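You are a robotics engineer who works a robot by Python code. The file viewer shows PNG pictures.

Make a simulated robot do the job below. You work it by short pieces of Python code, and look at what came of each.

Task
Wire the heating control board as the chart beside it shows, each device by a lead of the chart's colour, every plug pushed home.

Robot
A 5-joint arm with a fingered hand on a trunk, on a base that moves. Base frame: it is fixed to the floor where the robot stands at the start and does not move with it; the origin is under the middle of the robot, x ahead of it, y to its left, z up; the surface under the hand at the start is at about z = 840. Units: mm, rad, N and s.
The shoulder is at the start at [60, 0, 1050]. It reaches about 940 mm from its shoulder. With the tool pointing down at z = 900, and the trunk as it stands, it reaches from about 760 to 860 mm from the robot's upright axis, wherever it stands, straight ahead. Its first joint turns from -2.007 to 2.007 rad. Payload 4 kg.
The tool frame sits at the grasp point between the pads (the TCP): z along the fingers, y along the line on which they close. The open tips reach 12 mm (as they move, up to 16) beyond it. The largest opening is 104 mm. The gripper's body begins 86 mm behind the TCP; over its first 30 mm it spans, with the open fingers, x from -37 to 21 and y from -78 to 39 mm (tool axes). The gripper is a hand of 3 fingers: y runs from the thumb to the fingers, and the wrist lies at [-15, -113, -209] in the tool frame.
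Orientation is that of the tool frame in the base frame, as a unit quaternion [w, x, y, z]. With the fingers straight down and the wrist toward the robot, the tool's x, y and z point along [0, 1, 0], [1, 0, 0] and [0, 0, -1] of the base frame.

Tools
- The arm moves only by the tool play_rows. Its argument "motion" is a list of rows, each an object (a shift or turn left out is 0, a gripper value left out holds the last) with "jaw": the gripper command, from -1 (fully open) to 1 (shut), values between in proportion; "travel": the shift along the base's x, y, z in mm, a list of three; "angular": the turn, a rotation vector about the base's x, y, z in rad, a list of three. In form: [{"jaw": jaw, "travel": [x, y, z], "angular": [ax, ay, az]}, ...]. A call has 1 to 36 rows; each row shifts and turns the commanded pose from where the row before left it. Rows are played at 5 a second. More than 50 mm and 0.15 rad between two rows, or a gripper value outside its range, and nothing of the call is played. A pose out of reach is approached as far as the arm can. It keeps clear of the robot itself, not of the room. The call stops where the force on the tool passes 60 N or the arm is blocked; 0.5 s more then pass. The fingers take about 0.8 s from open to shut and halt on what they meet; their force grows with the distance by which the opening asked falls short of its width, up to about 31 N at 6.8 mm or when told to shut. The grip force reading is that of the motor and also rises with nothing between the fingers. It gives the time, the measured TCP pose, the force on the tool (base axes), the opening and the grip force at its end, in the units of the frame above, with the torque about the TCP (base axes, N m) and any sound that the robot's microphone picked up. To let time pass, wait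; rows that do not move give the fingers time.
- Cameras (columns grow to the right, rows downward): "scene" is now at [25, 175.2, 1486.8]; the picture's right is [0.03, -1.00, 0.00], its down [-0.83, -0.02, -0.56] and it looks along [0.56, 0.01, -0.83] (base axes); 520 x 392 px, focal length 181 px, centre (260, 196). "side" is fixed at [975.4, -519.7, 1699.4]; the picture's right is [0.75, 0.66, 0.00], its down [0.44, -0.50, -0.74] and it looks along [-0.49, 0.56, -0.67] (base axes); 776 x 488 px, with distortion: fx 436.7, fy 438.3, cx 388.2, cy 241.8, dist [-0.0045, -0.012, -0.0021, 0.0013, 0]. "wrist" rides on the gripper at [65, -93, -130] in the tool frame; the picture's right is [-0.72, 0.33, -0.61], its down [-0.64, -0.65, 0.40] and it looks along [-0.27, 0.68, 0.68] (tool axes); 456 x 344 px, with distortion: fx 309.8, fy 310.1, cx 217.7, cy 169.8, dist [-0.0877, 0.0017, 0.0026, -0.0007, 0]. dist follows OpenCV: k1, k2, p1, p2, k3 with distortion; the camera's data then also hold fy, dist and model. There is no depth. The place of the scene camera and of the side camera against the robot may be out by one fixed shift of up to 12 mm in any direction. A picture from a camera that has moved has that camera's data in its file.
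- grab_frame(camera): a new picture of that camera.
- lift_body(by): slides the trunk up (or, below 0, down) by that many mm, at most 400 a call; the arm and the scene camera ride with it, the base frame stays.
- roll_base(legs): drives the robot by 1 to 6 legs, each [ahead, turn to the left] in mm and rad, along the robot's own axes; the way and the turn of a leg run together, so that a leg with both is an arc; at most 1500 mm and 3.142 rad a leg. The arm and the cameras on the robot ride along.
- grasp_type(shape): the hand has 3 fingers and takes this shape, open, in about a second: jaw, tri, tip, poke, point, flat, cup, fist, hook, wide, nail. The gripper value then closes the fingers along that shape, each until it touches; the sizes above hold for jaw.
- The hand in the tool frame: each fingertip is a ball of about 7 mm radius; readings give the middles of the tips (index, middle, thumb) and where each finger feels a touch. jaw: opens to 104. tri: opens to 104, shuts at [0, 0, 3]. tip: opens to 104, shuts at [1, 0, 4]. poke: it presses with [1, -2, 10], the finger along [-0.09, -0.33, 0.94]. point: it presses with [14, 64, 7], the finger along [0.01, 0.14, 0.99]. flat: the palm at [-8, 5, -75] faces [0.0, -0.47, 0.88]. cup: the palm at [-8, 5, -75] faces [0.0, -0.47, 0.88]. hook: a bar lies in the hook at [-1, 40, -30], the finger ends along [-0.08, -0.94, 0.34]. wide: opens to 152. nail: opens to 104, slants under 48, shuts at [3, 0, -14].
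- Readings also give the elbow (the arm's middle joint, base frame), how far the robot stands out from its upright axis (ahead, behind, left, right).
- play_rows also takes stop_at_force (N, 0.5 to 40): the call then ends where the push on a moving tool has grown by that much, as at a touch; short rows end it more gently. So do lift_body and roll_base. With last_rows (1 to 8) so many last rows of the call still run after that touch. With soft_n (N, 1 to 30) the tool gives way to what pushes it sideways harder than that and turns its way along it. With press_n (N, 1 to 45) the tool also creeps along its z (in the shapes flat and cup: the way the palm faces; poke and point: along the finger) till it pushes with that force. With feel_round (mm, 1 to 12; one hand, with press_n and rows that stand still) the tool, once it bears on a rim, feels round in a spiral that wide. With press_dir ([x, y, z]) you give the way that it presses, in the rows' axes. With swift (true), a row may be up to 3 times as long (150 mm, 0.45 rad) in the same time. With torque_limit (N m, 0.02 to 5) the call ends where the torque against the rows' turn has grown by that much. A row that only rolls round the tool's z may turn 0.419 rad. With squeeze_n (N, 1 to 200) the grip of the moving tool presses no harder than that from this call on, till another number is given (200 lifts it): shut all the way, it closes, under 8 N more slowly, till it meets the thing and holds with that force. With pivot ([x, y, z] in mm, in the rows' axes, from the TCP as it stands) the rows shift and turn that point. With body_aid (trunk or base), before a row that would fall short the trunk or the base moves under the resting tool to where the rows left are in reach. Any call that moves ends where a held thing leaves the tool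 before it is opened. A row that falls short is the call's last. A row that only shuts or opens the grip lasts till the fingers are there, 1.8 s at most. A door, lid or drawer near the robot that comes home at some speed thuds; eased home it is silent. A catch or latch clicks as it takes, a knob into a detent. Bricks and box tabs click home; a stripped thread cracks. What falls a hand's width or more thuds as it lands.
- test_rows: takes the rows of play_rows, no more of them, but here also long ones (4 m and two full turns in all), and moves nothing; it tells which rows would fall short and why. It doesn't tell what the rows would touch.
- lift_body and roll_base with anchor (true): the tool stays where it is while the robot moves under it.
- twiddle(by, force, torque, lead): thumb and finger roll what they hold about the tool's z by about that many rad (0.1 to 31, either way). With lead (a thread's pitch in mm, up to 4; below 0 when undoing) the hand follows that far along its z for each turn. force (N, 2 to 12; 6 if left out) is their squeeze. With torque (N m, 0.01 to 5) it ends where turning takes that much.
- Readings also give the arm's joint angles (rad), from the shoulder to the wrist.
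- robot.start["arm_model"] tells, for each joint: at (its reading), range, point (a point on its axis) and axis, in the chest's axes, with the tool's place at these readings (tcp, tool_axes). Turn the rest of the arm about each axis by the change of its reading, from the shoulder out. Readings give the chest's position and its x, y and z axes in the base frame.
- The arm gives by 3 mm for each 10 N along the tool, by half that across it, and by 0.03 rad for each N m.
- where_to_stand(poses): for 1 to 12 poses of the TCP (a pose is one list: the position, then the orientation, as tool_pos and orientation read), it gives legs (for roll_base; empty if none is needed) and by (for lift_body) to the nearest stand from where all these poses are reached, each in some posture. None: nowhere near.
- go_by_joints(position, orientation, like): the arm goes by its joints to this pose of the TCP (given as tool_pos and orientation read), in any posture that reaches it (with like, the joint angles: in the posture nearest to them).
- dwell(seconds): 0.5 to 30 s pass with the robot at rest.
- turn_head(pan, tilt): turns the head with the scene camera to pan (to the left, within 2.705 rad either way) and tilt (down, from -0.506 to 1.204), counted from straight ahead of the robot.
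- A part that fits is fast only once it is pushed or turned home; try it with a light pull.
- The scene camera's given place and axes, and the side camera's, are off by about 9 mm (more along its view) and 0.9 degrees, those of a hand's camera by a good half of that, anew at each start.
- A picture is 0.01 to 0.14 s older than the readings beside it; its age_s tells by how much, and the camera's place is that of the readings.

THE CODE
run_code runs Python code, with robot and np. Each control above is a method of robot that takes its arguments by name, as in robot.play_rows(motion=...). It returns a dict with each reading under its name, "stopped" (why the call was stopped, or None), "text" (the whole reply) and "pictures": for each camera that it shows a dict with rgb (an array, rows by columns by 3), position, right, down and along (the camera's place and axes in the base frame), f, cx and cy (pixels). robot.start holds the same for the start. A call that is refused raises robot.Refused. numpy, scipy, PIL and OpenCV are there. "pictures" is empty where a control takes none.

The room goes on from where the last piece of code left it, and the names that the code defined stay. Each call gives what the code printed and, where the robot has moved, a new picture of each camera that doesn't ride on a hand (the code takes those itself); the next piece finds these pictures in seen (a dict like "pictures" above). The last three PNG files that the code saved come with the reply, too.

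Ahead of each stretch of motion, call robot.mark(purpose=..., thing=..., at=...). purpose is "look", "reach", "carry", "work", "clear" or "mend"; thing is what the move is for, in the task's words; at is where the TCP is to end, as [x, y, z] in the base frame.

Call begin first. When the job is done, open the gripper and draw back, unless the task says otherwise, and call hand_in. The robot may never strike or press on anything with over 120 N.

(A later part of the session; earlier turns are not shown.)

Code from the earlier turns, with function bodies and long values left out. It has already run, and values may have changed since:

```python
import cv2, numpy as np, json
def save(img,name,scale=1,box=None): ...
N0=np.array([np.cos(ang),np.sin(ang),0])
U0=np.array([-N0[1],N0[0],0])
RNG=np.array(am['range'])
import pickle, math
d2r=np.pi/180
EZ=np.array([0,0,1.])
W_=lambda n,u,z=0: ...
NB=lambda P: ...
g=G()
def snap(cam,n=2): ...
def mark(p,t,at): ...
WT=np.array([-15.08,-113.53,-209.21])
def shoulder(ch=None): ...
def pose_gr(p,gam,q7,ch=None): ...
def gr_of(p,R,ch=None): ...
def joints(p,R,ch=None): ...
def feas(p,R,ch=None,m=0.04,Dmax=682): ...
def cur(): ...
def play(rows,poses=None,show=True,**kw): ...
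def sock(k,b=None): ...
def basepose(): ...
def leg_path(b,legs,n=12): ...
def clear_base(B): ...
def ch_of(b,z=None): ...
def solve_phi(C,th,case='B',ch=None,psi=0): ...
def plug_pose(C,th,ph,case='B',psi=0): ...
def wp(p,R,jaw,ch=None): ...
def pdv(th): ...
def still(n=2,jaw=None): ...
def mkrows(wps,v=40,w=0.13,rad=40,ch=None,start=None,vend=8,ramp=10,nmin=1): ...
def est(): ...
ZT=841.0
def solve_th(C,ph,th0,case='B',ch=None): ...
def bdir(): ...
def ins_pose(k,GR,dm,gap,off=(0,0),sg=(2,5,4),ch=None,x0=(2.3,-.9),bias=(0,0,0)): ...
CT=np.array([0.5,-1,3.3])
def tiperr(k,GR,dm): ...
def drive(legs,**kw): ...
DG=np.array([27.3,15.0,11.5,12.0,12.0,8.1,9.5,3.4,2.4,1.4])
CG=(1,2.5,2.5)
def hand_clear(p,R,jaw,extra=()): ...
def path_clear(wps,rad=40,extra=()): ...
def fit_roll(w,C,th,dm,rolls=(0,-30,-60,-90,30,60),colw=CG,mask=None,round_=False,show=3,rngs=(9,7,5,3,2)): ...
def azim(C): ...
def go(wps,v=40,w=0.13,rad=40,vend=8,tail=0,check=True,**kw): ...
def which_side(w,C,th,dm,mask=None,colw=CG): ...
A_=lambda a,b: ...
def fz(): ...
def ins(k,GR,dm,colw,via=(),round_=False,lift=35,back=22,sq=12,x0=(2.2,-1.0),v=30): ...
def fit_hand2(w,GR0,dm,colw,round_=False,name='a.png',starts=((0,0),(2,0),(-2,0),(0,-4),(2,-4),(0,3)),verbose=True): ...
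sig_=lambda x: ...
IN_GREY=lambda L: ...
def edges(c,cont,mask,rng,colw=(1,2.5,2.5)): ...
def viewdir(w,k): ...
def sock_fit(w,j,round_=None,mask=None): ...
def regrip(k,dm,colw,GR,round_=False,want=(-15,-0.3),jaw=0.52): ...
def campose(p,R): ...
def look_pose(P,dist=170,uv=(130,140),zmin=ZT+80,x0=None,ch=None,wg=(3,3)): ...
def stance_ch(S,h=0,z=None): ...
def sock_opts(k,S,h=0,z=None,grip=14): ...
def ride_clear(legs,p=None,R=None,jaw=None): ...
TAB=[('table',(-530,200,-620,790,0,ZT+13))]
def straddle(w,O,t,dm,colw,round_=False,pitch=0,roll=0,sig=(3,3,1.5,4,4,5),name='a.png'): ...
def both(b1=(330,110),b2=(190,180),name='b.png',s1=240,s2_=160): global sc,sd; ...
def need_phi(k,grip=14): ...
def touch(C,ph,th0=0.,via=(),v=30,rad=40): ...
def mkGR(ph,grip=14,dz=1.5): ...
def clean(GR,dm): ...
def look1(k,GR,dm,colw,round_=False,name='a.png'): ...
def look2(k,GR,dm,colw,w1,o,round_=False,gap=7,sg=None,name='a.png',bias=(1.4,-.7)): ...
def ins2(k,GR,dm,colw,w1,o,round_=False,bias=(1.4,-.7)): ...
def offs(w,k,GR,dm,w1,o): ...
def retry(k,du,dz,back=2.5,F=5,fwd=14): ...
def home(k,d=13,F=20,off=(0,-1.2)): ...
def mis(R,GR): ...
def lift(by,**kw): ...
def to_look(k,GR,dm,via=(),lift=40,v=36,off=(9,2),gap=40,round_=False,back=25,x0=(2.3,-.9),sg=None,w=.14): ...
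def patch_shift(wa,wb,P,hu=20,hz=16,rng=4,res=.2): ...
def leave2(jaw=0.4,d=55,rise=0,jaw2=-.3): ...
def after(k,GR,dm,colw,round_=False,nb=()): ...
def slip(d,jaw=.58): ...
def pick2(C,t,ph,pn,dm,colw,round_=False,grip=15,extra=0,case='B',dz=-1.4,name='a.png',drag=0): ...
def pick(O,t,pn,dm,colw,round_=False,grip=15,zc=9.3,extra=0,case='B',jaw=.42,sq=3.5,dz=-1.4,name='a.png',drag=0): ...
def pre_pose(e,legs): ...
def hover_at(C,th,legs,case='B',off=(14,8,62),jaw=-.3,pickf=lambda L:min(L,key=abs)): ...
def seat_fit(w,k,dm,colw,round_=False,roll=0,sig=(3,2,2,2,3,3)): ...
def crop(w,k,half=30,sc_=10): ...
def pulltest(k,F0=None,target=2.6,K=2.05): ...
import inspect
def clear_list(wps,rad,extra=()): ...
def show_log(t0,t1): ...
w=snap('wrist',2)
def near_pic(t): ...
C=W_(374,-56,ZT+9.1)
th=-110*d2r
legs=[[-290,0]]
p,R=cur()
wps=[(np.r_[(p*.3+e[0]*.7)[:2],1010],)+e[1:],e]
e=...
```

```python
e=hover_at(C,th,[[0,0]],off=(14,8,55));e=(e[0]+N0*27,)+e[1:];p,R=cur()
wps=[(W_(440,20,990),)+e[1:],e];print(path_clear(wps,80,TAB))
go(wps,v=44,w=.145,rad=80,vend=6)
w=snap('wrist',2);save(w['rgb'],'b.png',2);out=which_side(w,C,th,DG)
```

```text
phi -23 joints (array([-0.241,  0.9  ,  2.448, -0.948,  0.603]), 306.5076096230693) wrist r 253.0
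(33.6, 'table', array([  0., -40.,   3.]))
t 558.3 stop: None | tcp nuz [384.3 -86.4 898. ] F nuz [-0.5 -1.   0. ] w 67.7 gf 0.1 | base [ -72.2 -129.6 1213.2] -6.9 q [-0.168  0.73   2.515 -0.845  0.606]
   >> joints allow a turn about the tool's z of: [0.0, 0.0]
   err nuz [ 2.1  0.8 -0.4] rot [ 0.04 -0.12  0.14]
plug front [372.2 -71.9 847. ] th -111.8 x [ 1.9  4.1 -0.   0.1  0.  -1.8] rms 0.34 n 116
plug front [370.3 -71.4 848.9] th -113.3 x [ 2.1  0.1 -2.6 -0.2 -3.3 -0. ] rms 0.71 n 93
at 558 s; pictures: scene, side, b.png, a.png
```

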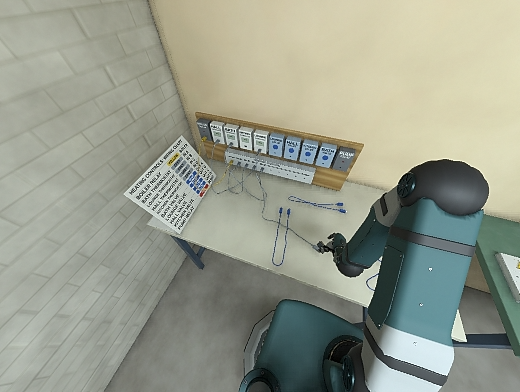

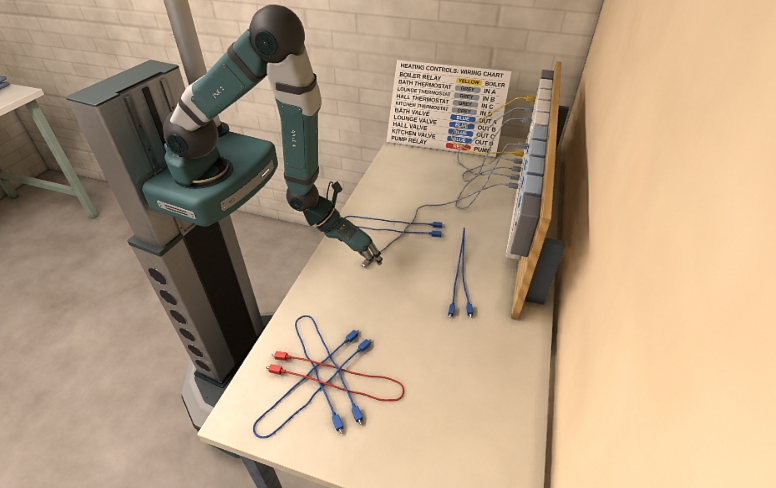

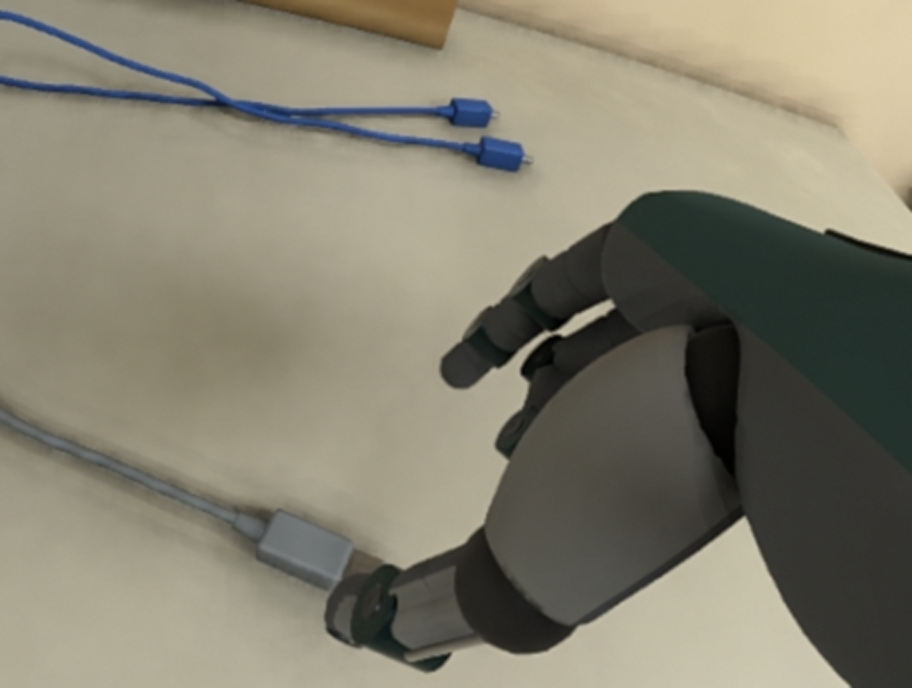

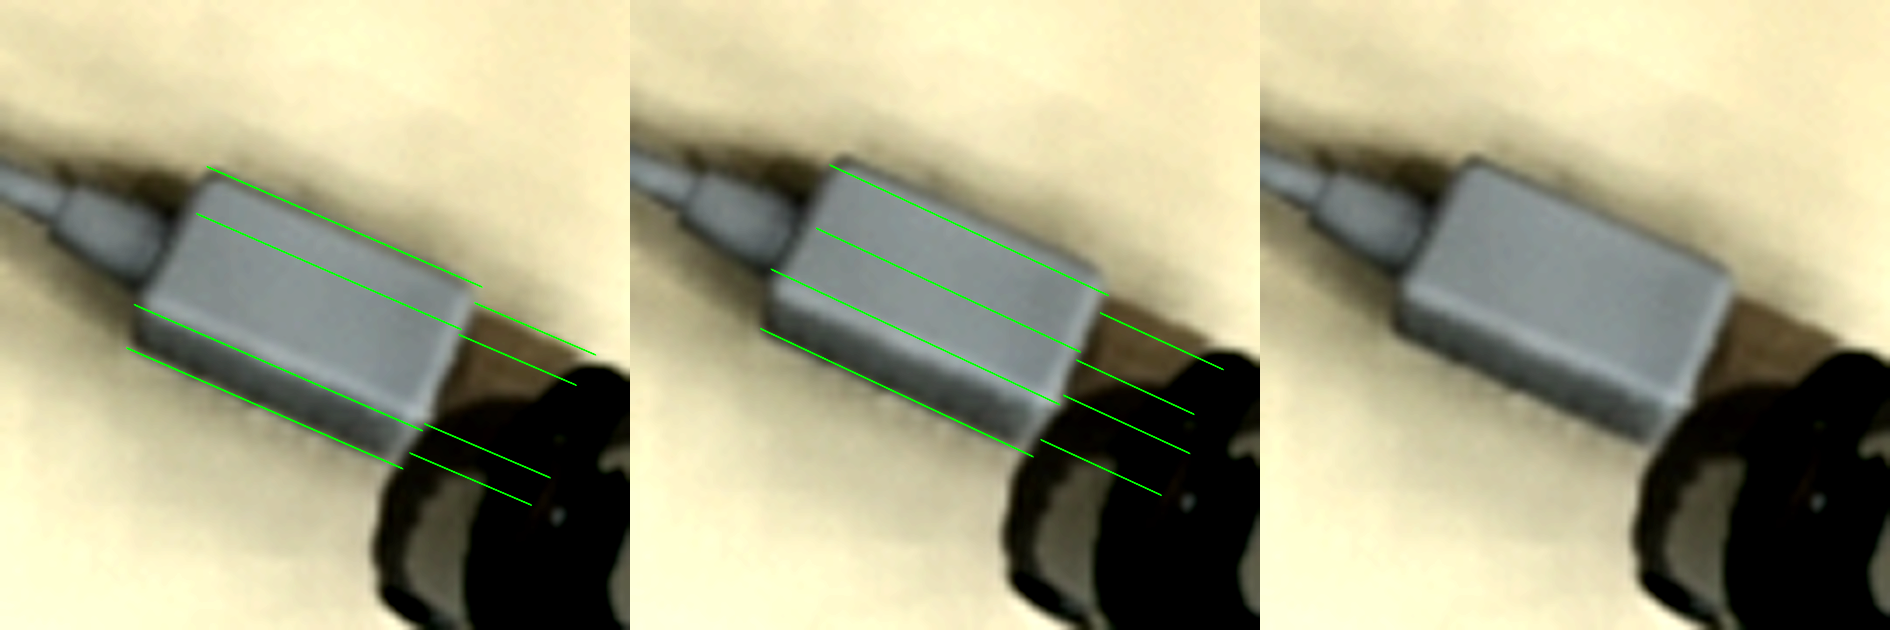

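```python
O,t,R=out[0];k='dKitT';pn=33.5*d2r
def pre_pivot(O,t,pn,grip=15,zc=9.1,case='B',drag=50,dz=-1.4,ch=None,n=6):
    C=O-grip*pdv(t);C[2]=ZT+zc;ph=min(solve_phi(C,t,case,ch),key=abs);t2=t
    for s in np.linspace(0,1,6)[1:]: t2=solve_th(C,ph+(pn-ph)*s,t2,case,ch)
    C2=C+EZ*dz+pdv((t+t2)/2+np.pi/2)*drag*(t2-t);t_=t;o=[]
    for s in np.linspace(0,1,n+1):
        Cs=C+(C2-C)*s;p_=ph+(pn-ph)*s;t_=solve_th(Cs,p_,t_,case,ch);p,R=plug_pose(Cs,t_,p_,case)
        o.append((round(p_/d2r),round(t_/d2r),feas(p,R,ch),int(np.linalg.norm((p+R@WT-shoulder(ch))[:2]))))
    print('C',NB(C).round(),'->',NB(C2).round(),o);return all(x[2] and x[3]>=238 for x in o)
if pre_pivot(O,t,pn):
    GR=pick(O,t,pn,DG,CG,drag=50,zc=9.1,dz=-1.4)
```

```text
C [378. -58. 850.] -> [439. -43. 849.] [(-24, -112, True, 250), (-14, -101, True, 279), (-5, -87, True, 303), (5, -73, True, 317), (14, -60, True, 321), (24, -49, True, 317), (34, -40, True, 308)]
pick phi -23.793270333160955
t 559.6 stop: None | tcp nuz [379.5 -60.5 852.3] F nuz [0.7 0.  2.2] w 30.4 gf 0.0 | base [ -72.1 -129.6 1213.3] -6.9 q [-0.232  0.909  2.447 -0.963  0.635]
   >> touch: [[-4.0, 22.2, 10.9], -, [-5.4, -22.4, 10.8]] | joints allow a turn about the tool's z of: [0.0, 0.0]
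   err nuz [ 1.5 -0.6 -0.6] rot [ 0.03 -0.01 -0.09]
t 560.3 stop: None | tcp nuz [377.5 -60.4 852.6] F nuz [-0.9  0.9  2.8] w 15.9 gf 0.0 | base [ -72.5 -129.6 1213.2] -6.9 q [-0.232  0.906  2.449 -0.96   0.637]
   >> mean force: [-0.77, -0.43, 2.93] | touch: [-, -, [-5.5, -19.2, 11.8]] | joints allow a turn about the tool's z of: [0.0, 0.0]
t 563.6 stop: None | tcp nuz [439.1 -40.7 853.8] F nuz [-1.8 -1.4  6.1] w 13.9 gf 3.4 | base [ -72.8 -129.7 1213.3] -6.9 q [-0.365  0.913  2.281 -0.892 -0.833]
   >> touch: [[2.1, 9.3, 6.9], -, [1.9, -13.0, 7.5]] | joints allow a turn about the tool's z of: [0.0, 0.0]
   err nuz [0.9 0.1 2.1] rot [-0.02  0.22  0.07]
pinch in plug [-15.1   0.    1.5] phi 30.2 yaw 1.3 roll 0.7 rms 0.12 n 48 scores [np.float64(0.39), np.float64(0.39), np.float64(0.38), np.float64(0.38), np.float64(0.38)] tips [[-22.2, -1.1, 18.4], [-22.0, -1.2, 18.2], [-22.7, -1.5, 18.2]]
at 564 s; pictures: scene, side, a.png
```

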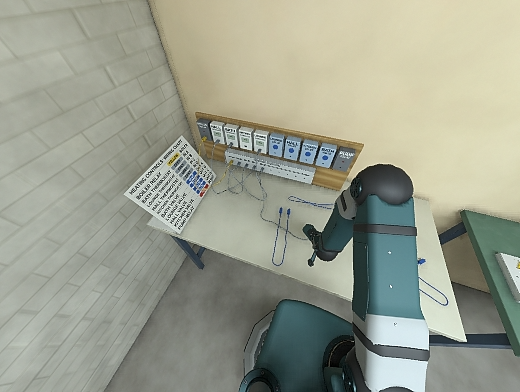

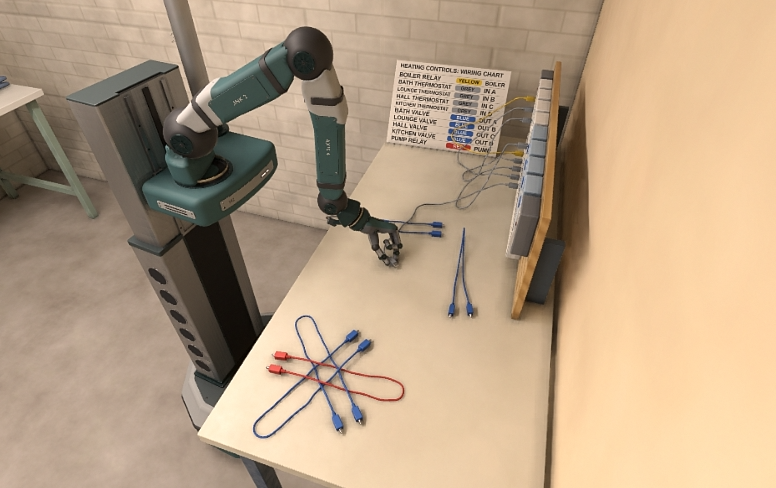

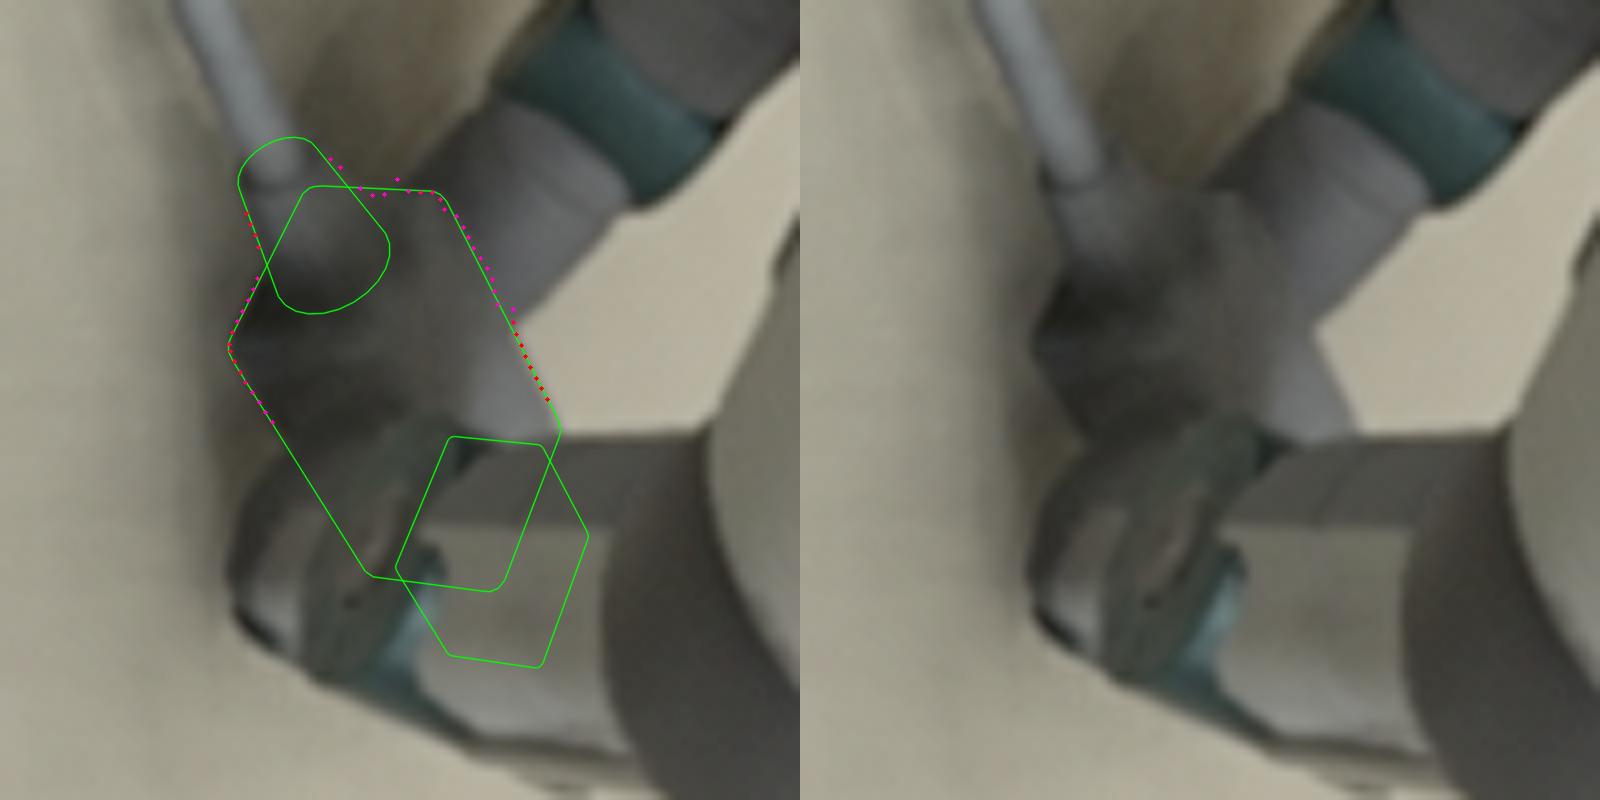

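```python
GR=mkGR(32*d2r,15.1,1.5);fw=[[287,0]]
chF=ch_of(leg_path(basepose(),fw,1)[-1]);pi_,Ri=ins_pose(k,GR,DG,95,(0,35),ch=chF);e=pre_pose(wp(pi_,Ri,1,chF),fw);print(NB(e[0]),e[1:])
p,R=cur();gm,q7,_=gr_of(p,R);g.cmd=None
wps=[(p+EZ*70,gm,q7,1),(W_(410,200,1050),e[1],e[2],1),e];print(path_clear(wps,[35,90],TAB[:0]),ride_clear(fw,e[0],pose_gr(*e[:3]),1))
mark('carry',g.thing,sock(k)-bdir()*28)
play([{'jaw':1}],squeeze_n=14,show=False)
go(wps,v=40,w=.13,rad=[35,90],vend=10)
drive(fw)
w=snap('wrist',1);save(w['rgb'],'b.png',2);GR=fit_hand2(w,GR,DG,CG,starts=((0,0),(0,-4),(2,-2)))
```

```text
[ 332.016  457.919 1086.122] (2.3480116591737494, -0.7141840566100199, 1)
(268.6, 'hub', array([-13.,  35., -22.])) ((112.9, 'dev', array([  0., -14.,   3.])), array([ 617.,  424., 1086.]))
t 568.3 stop: None | tcp nuz [ 333.5  457.6 1082.1] F nuz [-0.4  0.4 -0.4] w 11.0 gf 5.9 | base [ -72.  -129.5 1213.2] -6.9 q [-1.18   0.668  1.546  0.131 -0.71 ]
   >> touch: [[0.8, 7.2, 3.7], -, [1.3, -7.7, 2.6]] | joints allow a turn about the tool's z of: [0.0, 0.0]
   err nuz [ 1.5 -0.4 -4. ] rot [ 0.19  0.02 -0.38]
t 570.7 stop: None | tcp nuz [ 615.6  423.2 1081.8] F nuz [-0.  -0.8 -1.1] w 11.0 gf 6.0 | base [ 211.9 -165.5 1212.3] -6.8 q [-1.18   0.668  1.548  0.131 -0.712]
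   >> touch: [[0.7, 6.5, 3.8], -, [1.6, -8.0, 3.4]]
pinch in plug [-15.    0.2   1.7] phi 23.9 yaw -1.0 roll 0.8 rms 0.31 n 53 scores [np.float64(0.69), np.float64(0.69), np.float64(0.69)] tips [[-23.5, -1.4, 15.9], [-23.4, -1.2, 16.1], [-23.4, -1.4, 15.9]]
at 571 s; pictures: scene, side, b.png, a.png
```

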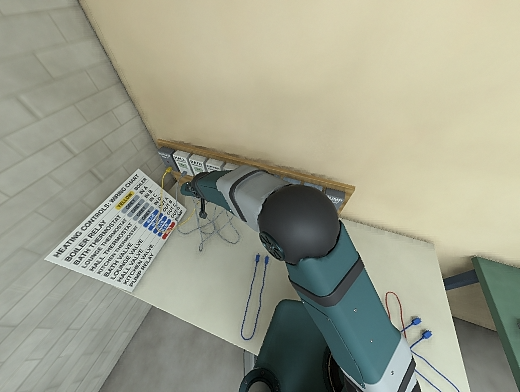

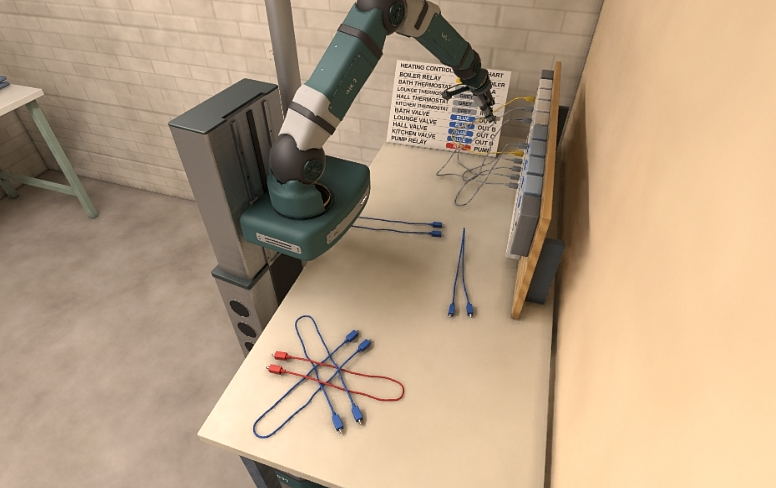

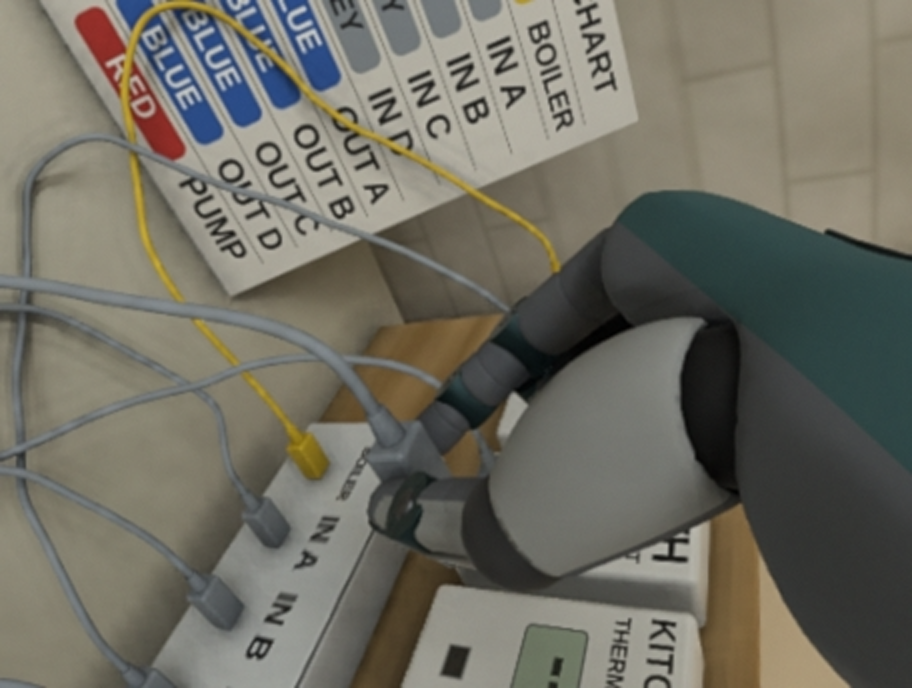

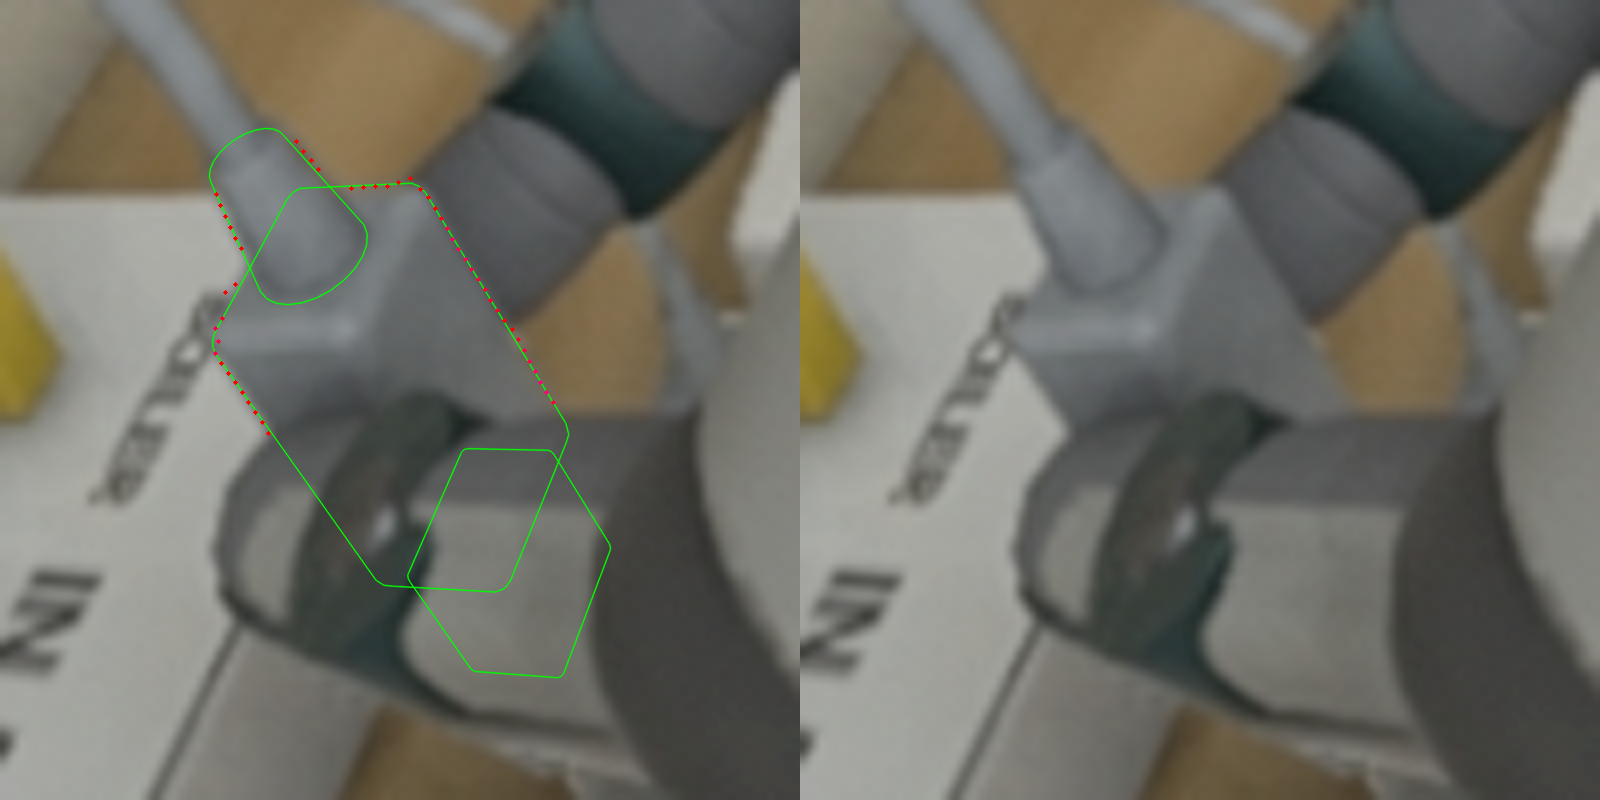

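```python
play(still(3,1),squeeze_n=14)
for sg in [(2,5,4),(2,8,3),(2,20,2)]:
    pi_,Ri=ins_pose(k,clean(GR,DG),DG,7,(0,1),sg=sg);print(sg,mis(Ri,clean(GR,DG)).round(1),hand_clear(pi_+bdir()*19,Ri,1))
for S in [(275,-172),(290,-172),(275,-230),(275,-300),(300,-250)]: print(S,sock_opts(k,S,-7))
print(clear_base(np.array([[n_,-165,-6.8*d2r] for n_ in (212,225,235,245)])))
```

```text
t 574.2 stop: None | tcp nuz [ 614.3  424.6 1082.8] F nuz [0.  0.3 0.2] w 13.4 gf 6.3 | base [ 209.8 -163.6 1212.2] -6.8 q [-1.182  0.668  1.546  0.131 -0.71 ]
   >> mean force: [-0.02, -0.15, -0.16] | touch: [[1.7, 6.4, 3.0], -, [1.3, -8.7, 3.4]] | joints allow a turn about the tool's z of: [0.0, 0.0]
(2, 5, 4) [-0.4  3.8 -2.7] (4.2, 'dev', array([-13.,  35., -22.]))
(2, 8, 3) [-0.3  5.9 -1. ] (6.4, 'dev', array([-13.,  35., -22.]))
(2, 20, 2) [-0.1  7.1 -0.1] (6.8, 'dev', array([  0., -14.,   3.]))
(275, -172) [(32, 597, True, 5.7)]
(290, -172) [(31, 591, True, 5.7)]
(275, -230) [(29, 651, True, 5.6)]
(275, -300) [(26, 715, False, 4.2)]
(300, -250) [(27, 659, True, 4.3)]
[28.433 15.433  5.433 -4.567]
at 574 s; pictures: scene, side
```

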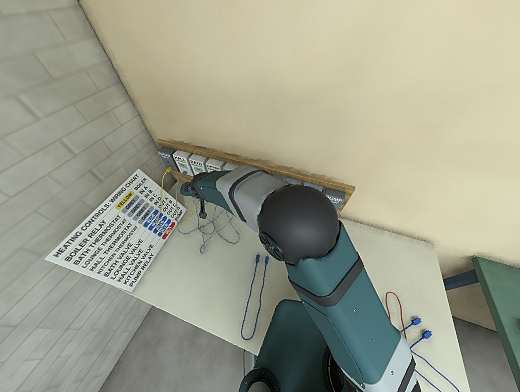

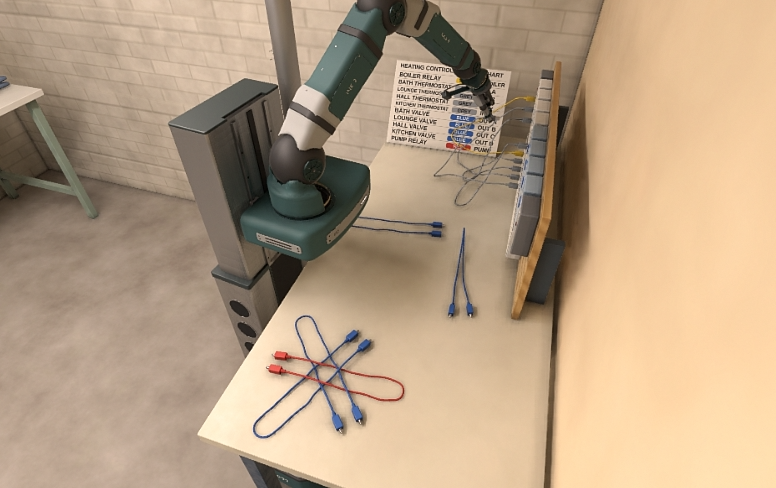

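```python
print(g.r['text'][-400:])
play([{'jaw':1}],squeeze_n=200)
w=snap('wrist',1);GR=fit_hand2(w,GR,DG,CG,starts=((0,0),(0,-4),(2,-2)))
```

```text
.0, 1.546, 0.0, 0.131, -0.71]
elbow: [339.6, 193.2, 1455.2]
joints allow a turn about the tool's z of: [0.0, 0.0]
trunk travel left (down, up): [-726.0, 264.0]
robot x, y, heading: [262.7, -61.9, 0.301]
stands out: [348.0, 286.0, 670.0, 326.0]
chest position: [258.4, -63.2, 1212.2]
chest axes: [[0.9541, 0.2996, 0.0], [-0.2996, 0.9541, -0.0003], [-0.0001, 0.0003, 1.0]]
head pan, tilt: [0.45, 0.902]
t 575.8 stop: None | tcp nuz [ 614.3  424.6 1082.8] F nuz [-0.4 -0.4  0.1] w 13.1 gf 13.7 | base [ 209.9 -163.6 1212.2] -6.8 q [-1.182  0.668  1.546  0.131 -0.71 ]
   >> mean force: [-0.25, 0.1, -0.19] | touch: [[0.5, 7.0, 3.1], -, [0.7, -7.7, 3.9]] | joints allow a turn about the tool's z of: [0.0, 0.0]
pinch in plug [-14.8   0.2   1.5] phi 20.2 yaw -1.8 roll 2.6 rms 0.24 n 53 scores [np.float64(0.73), np.float64(0.73), np.float64(0.72)] tips [[-24.1, -1.9, 14.1], [-24.1, -1.9, 14.0], [-24.0, -1.6, 14.3]]
at 576 s; pictures: scene, side, a.png
```

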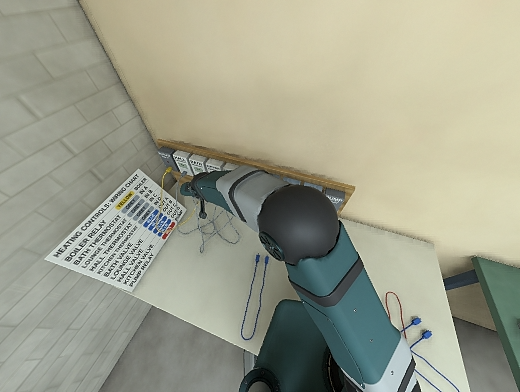

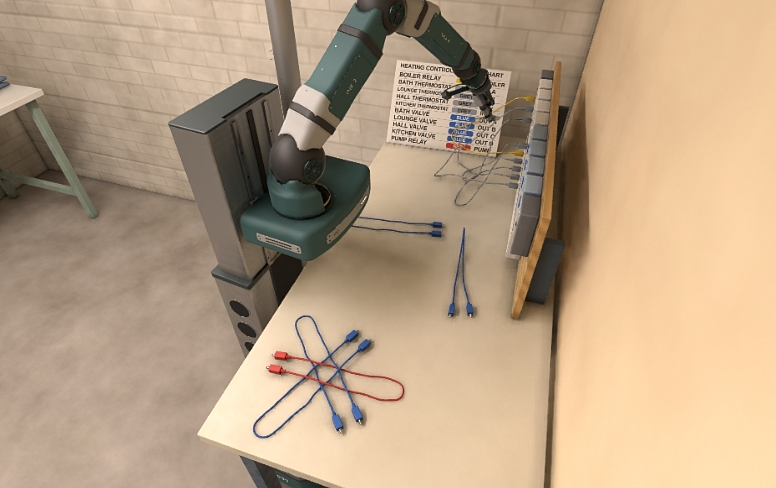

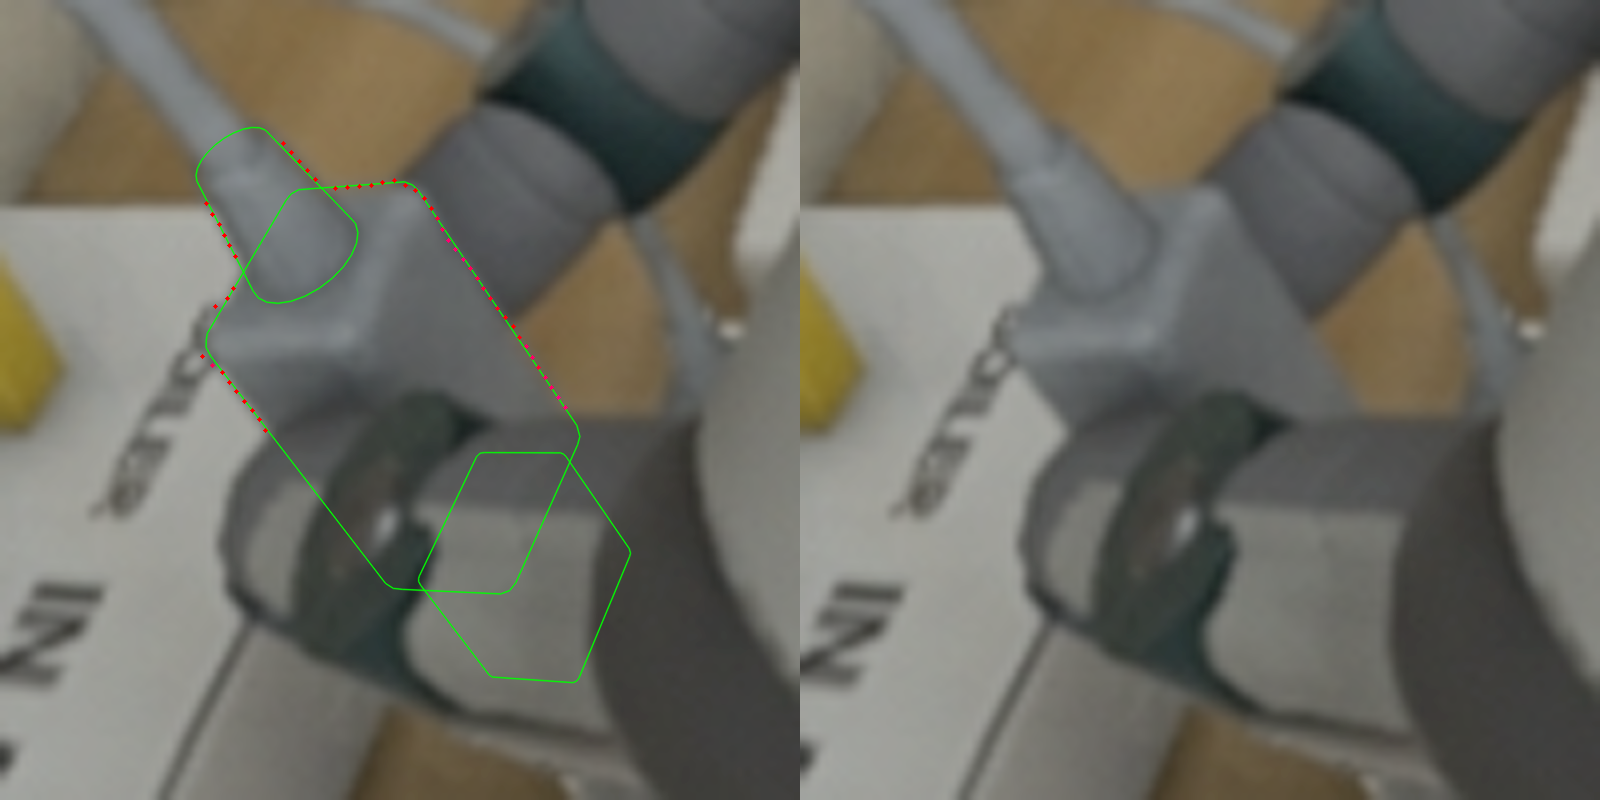

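```python
SGK=(2,12,2.5)
to_look(k,clean(GR,DG),DG,lift=0,back=0,sg=SGK,v=24)
w1,GR,o=look1(k,GR,DG,CG);g.w1=w1;print(o,g.r['gripper_force'])
```

```text
clear (57.5, 'dev', array([-13.,  35., -22.])) mis [-0.1  7.5 -0.4]
t 577.1 stop: None | tcp nuz [ 672.6  434.6 1047.1] F nuz [-0.3 -0.5 -0.6] w 13.1 gf 14.3 | base [ 209.7 -163.8 1212.2] -6.8 q [-1.119  0.827  1.363  0.164 -0.721]
   >> touch: [[1.1, 7.9, 2.8], -, [0.7, -8.4, 3.3]] | joints allow a turn about the tool's z of: [0.0, 0.0]
   err nuz [ 0.4 -0.3 -0.5] rot [ 0.02 -0.17  0.14]
pinch in plug [-14.8   0.2   1.4] phi 20.4 yaw -1.7 roll 2.0 rms 0.29 n 57 scores [np.float64(0.75), np.float64(0.75), np.float64(0.75)] tips [[-24.2, -1.8, 14.1], [-24.0, -1.5, 14.4], [-24.1, -1.8, 14.1]]
    dKitT du -0.4 dz 2.5 area 125 size 13.4 x 9.6 True
  tip-model [-37.7   8.8   2.3] mis [-0.1  7.5 -0.2]
[-0.385  2.481] 14.3
at 577 s; pictures: scene, side, a.png
```

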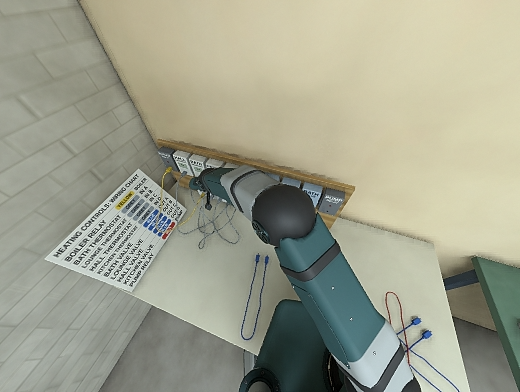

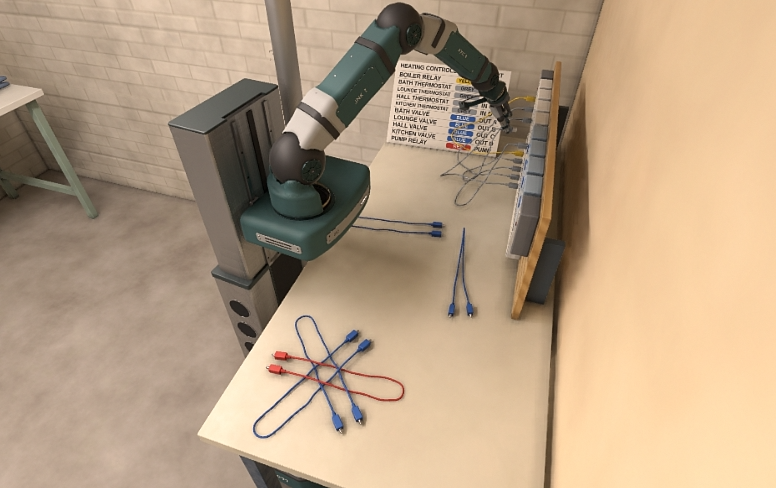

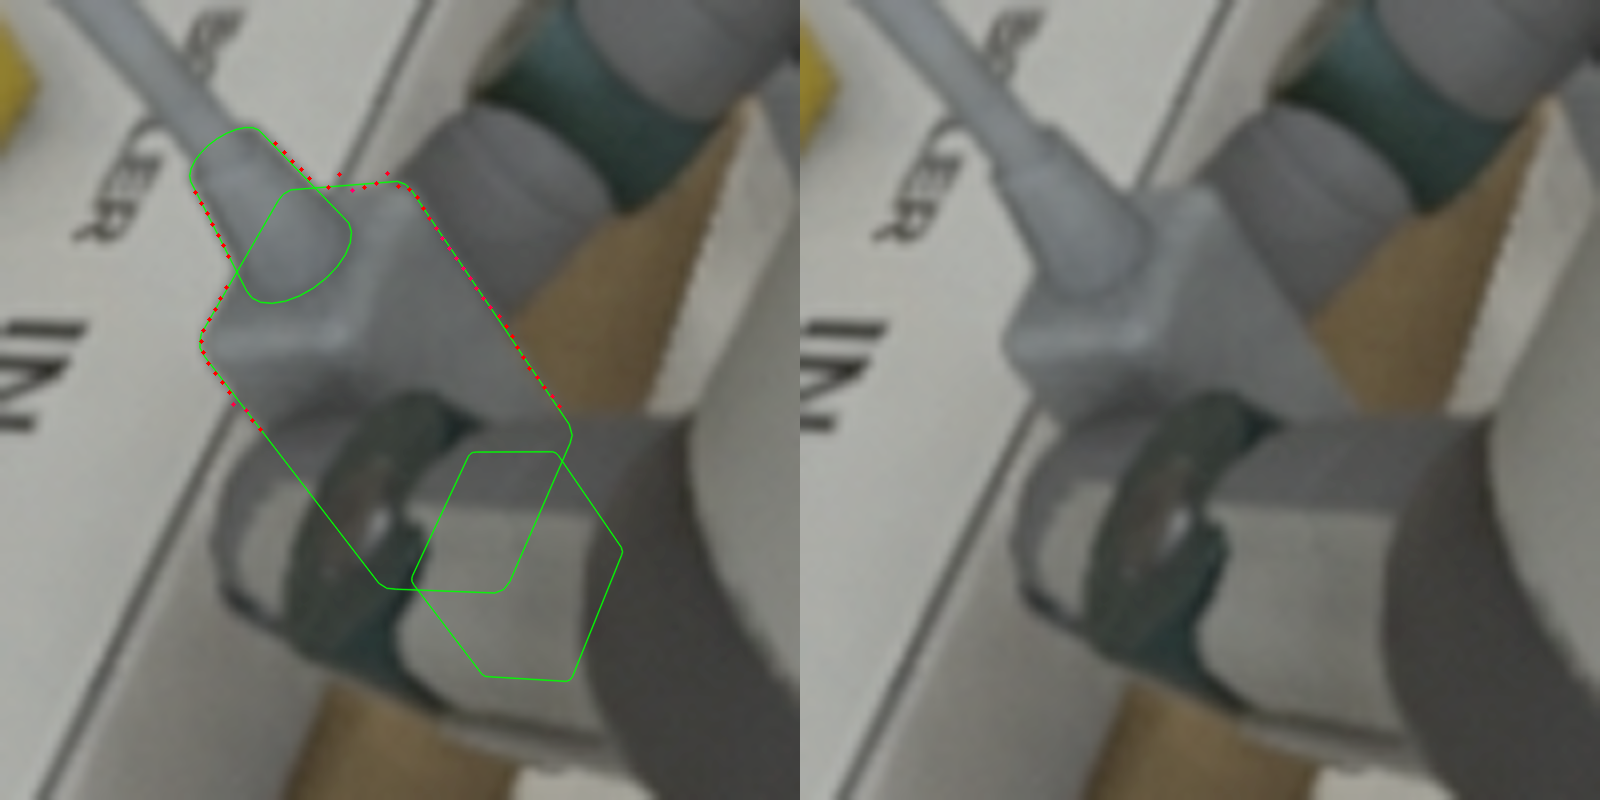

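```python
def ins3(k,GR,dm,colw,w1,o,round_=False,bias=(.6,-.75),sg=None,F=6,dep=3):
    w2,GR,d,gap=look2(k,GR,dm,colw,w1,o,round_,bias=bias,sg=sg);g.GR=GR;g.d=d;g.gap=gap;g.w2=w2
    m=mis(cur()[1],clean(GR,dm))
    if np.abs(d).max()>4 or np.abs(m[1:] if round_ else m).max()>11: print('not aligned');return False
    mark('work',g.thing,sock(k)-bdir()*12)
    p,R=est();gm,q7,_=gr_of(p,R);o_=U0*d[0]+EZ*d[1];L=np.linalg.norm(GR[0]+GR[1][:,0]*dm[3]-CT);rise=EZ*L*math.sin(m[1]*d2r)*.85
    go([(p+o_+bdir()*max(1,gap-4),gm,q7,1),(p+o_+bdir()*(gap+dep),gm,q7,1),(p+o_+rise+bdir()*(gap+dep+4),gm,q7,1),(p+o_+rise+bdir()*(gap+16),gm,q7,1)],v=3.5,vend=3,rad=1,stop_at_force=F)
    print('  rise',rise[2].round(1),'tip-socket',tiperr(k,GR,dm).round(1));return True
ok=ins3(k,GR,DG,CG,w1,o,sg=SGK)
if ok: GR=after(k,g.GR,DG,CG)
```

```text
planned mis [-0.2 10.  -0.5]
t 578.4 stop: None | tcp nuz [ 705.5  425.4 1046.1] F nuz [ 0.   0.  -0.5] w 13.1 gf 14.1 | base [ 209.9 -163.6 1212.2] -6.8 q [-1.077  0.855  1.326  0.15  -0.775]
   >> touch: [[1.2, 6.2, 2.6], -, [1.2, -7.9, 3.2]] | joints allow a turn about the tool's z of: [0.0, 0.0]
   err nuz [ 0.4 -0.3  0. ] rot [ 0.02  0.03 -0.09]
pinch in plug [-14.4   0.1   1.6] phi 21.1 yaw -2.9 roll 1.6 rms 0.24 n 57 scores [np.float64(0.68), np.float64(0.68), np.float64(0.68)] tips [[-23.5, -2.5, 14.4], [-23.3, -2.3, 14.7], [-23.4, -2.4, 14.5]]
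  align [ -2.     0.25   0.93 417.81] True tip-model [-4.8 -2.5  1.2] aim [-1.8  2. ] need [0.7 0.8] mis [-0.2  9.3 -0.6]
t 580.6 stop: stopped in row 7: the force on the tool changed by as much as was asked; the commanded pose now lies on the row's line, as far along as the tool got | tcp nuz [ 719.8  425.9 1049.2] F nuz [-3.6  0.3  0. ] w 10.9 gf 31.3 | base [ 209.4 -163.4 1212.2] -6.8 q [-1.063  0.88   1.269  0.187 -0.775]
   >> touch: [[1.5, 7.2, 2.8], -, [3.3, -7.2, 3.3]] | joints allow a turn about the tool's z of: [0.0, 0.0] | stopped in row 7: the force on the tool changed by as much as was asked; the commanded pose now lies on the row's line, as far along as the tool got
   err nuz [-6.2 -0.2 -1.3] rot [-0.21  0.09  0.33]
  rise 3.6 tip-socket [ 7.3 -0.8  4.2]
pinch in plug [-13.4   0.3   1.9] phi 28.6 yaw -4.9 roll 3.4 rms 0.28 n 56 scores [np.float64(0.6), np.float64(0.59), np.float64(0.59), np.float64(0.58)] tips [[-20.7, -2.9, 17.2], [-20.7, -3.0, 17.2], [-20.6, -2.8, 17.4]]
tip-socket [ 6.3 -1.2  0.4] mis [ 3.5  1.9 -6.4] cam [ 7.4 -0.6  1.1] align [ -0.75   0.25   0.92 208.5 ] []
at 581 s; pictures: scene, side, a.png, b.png
```

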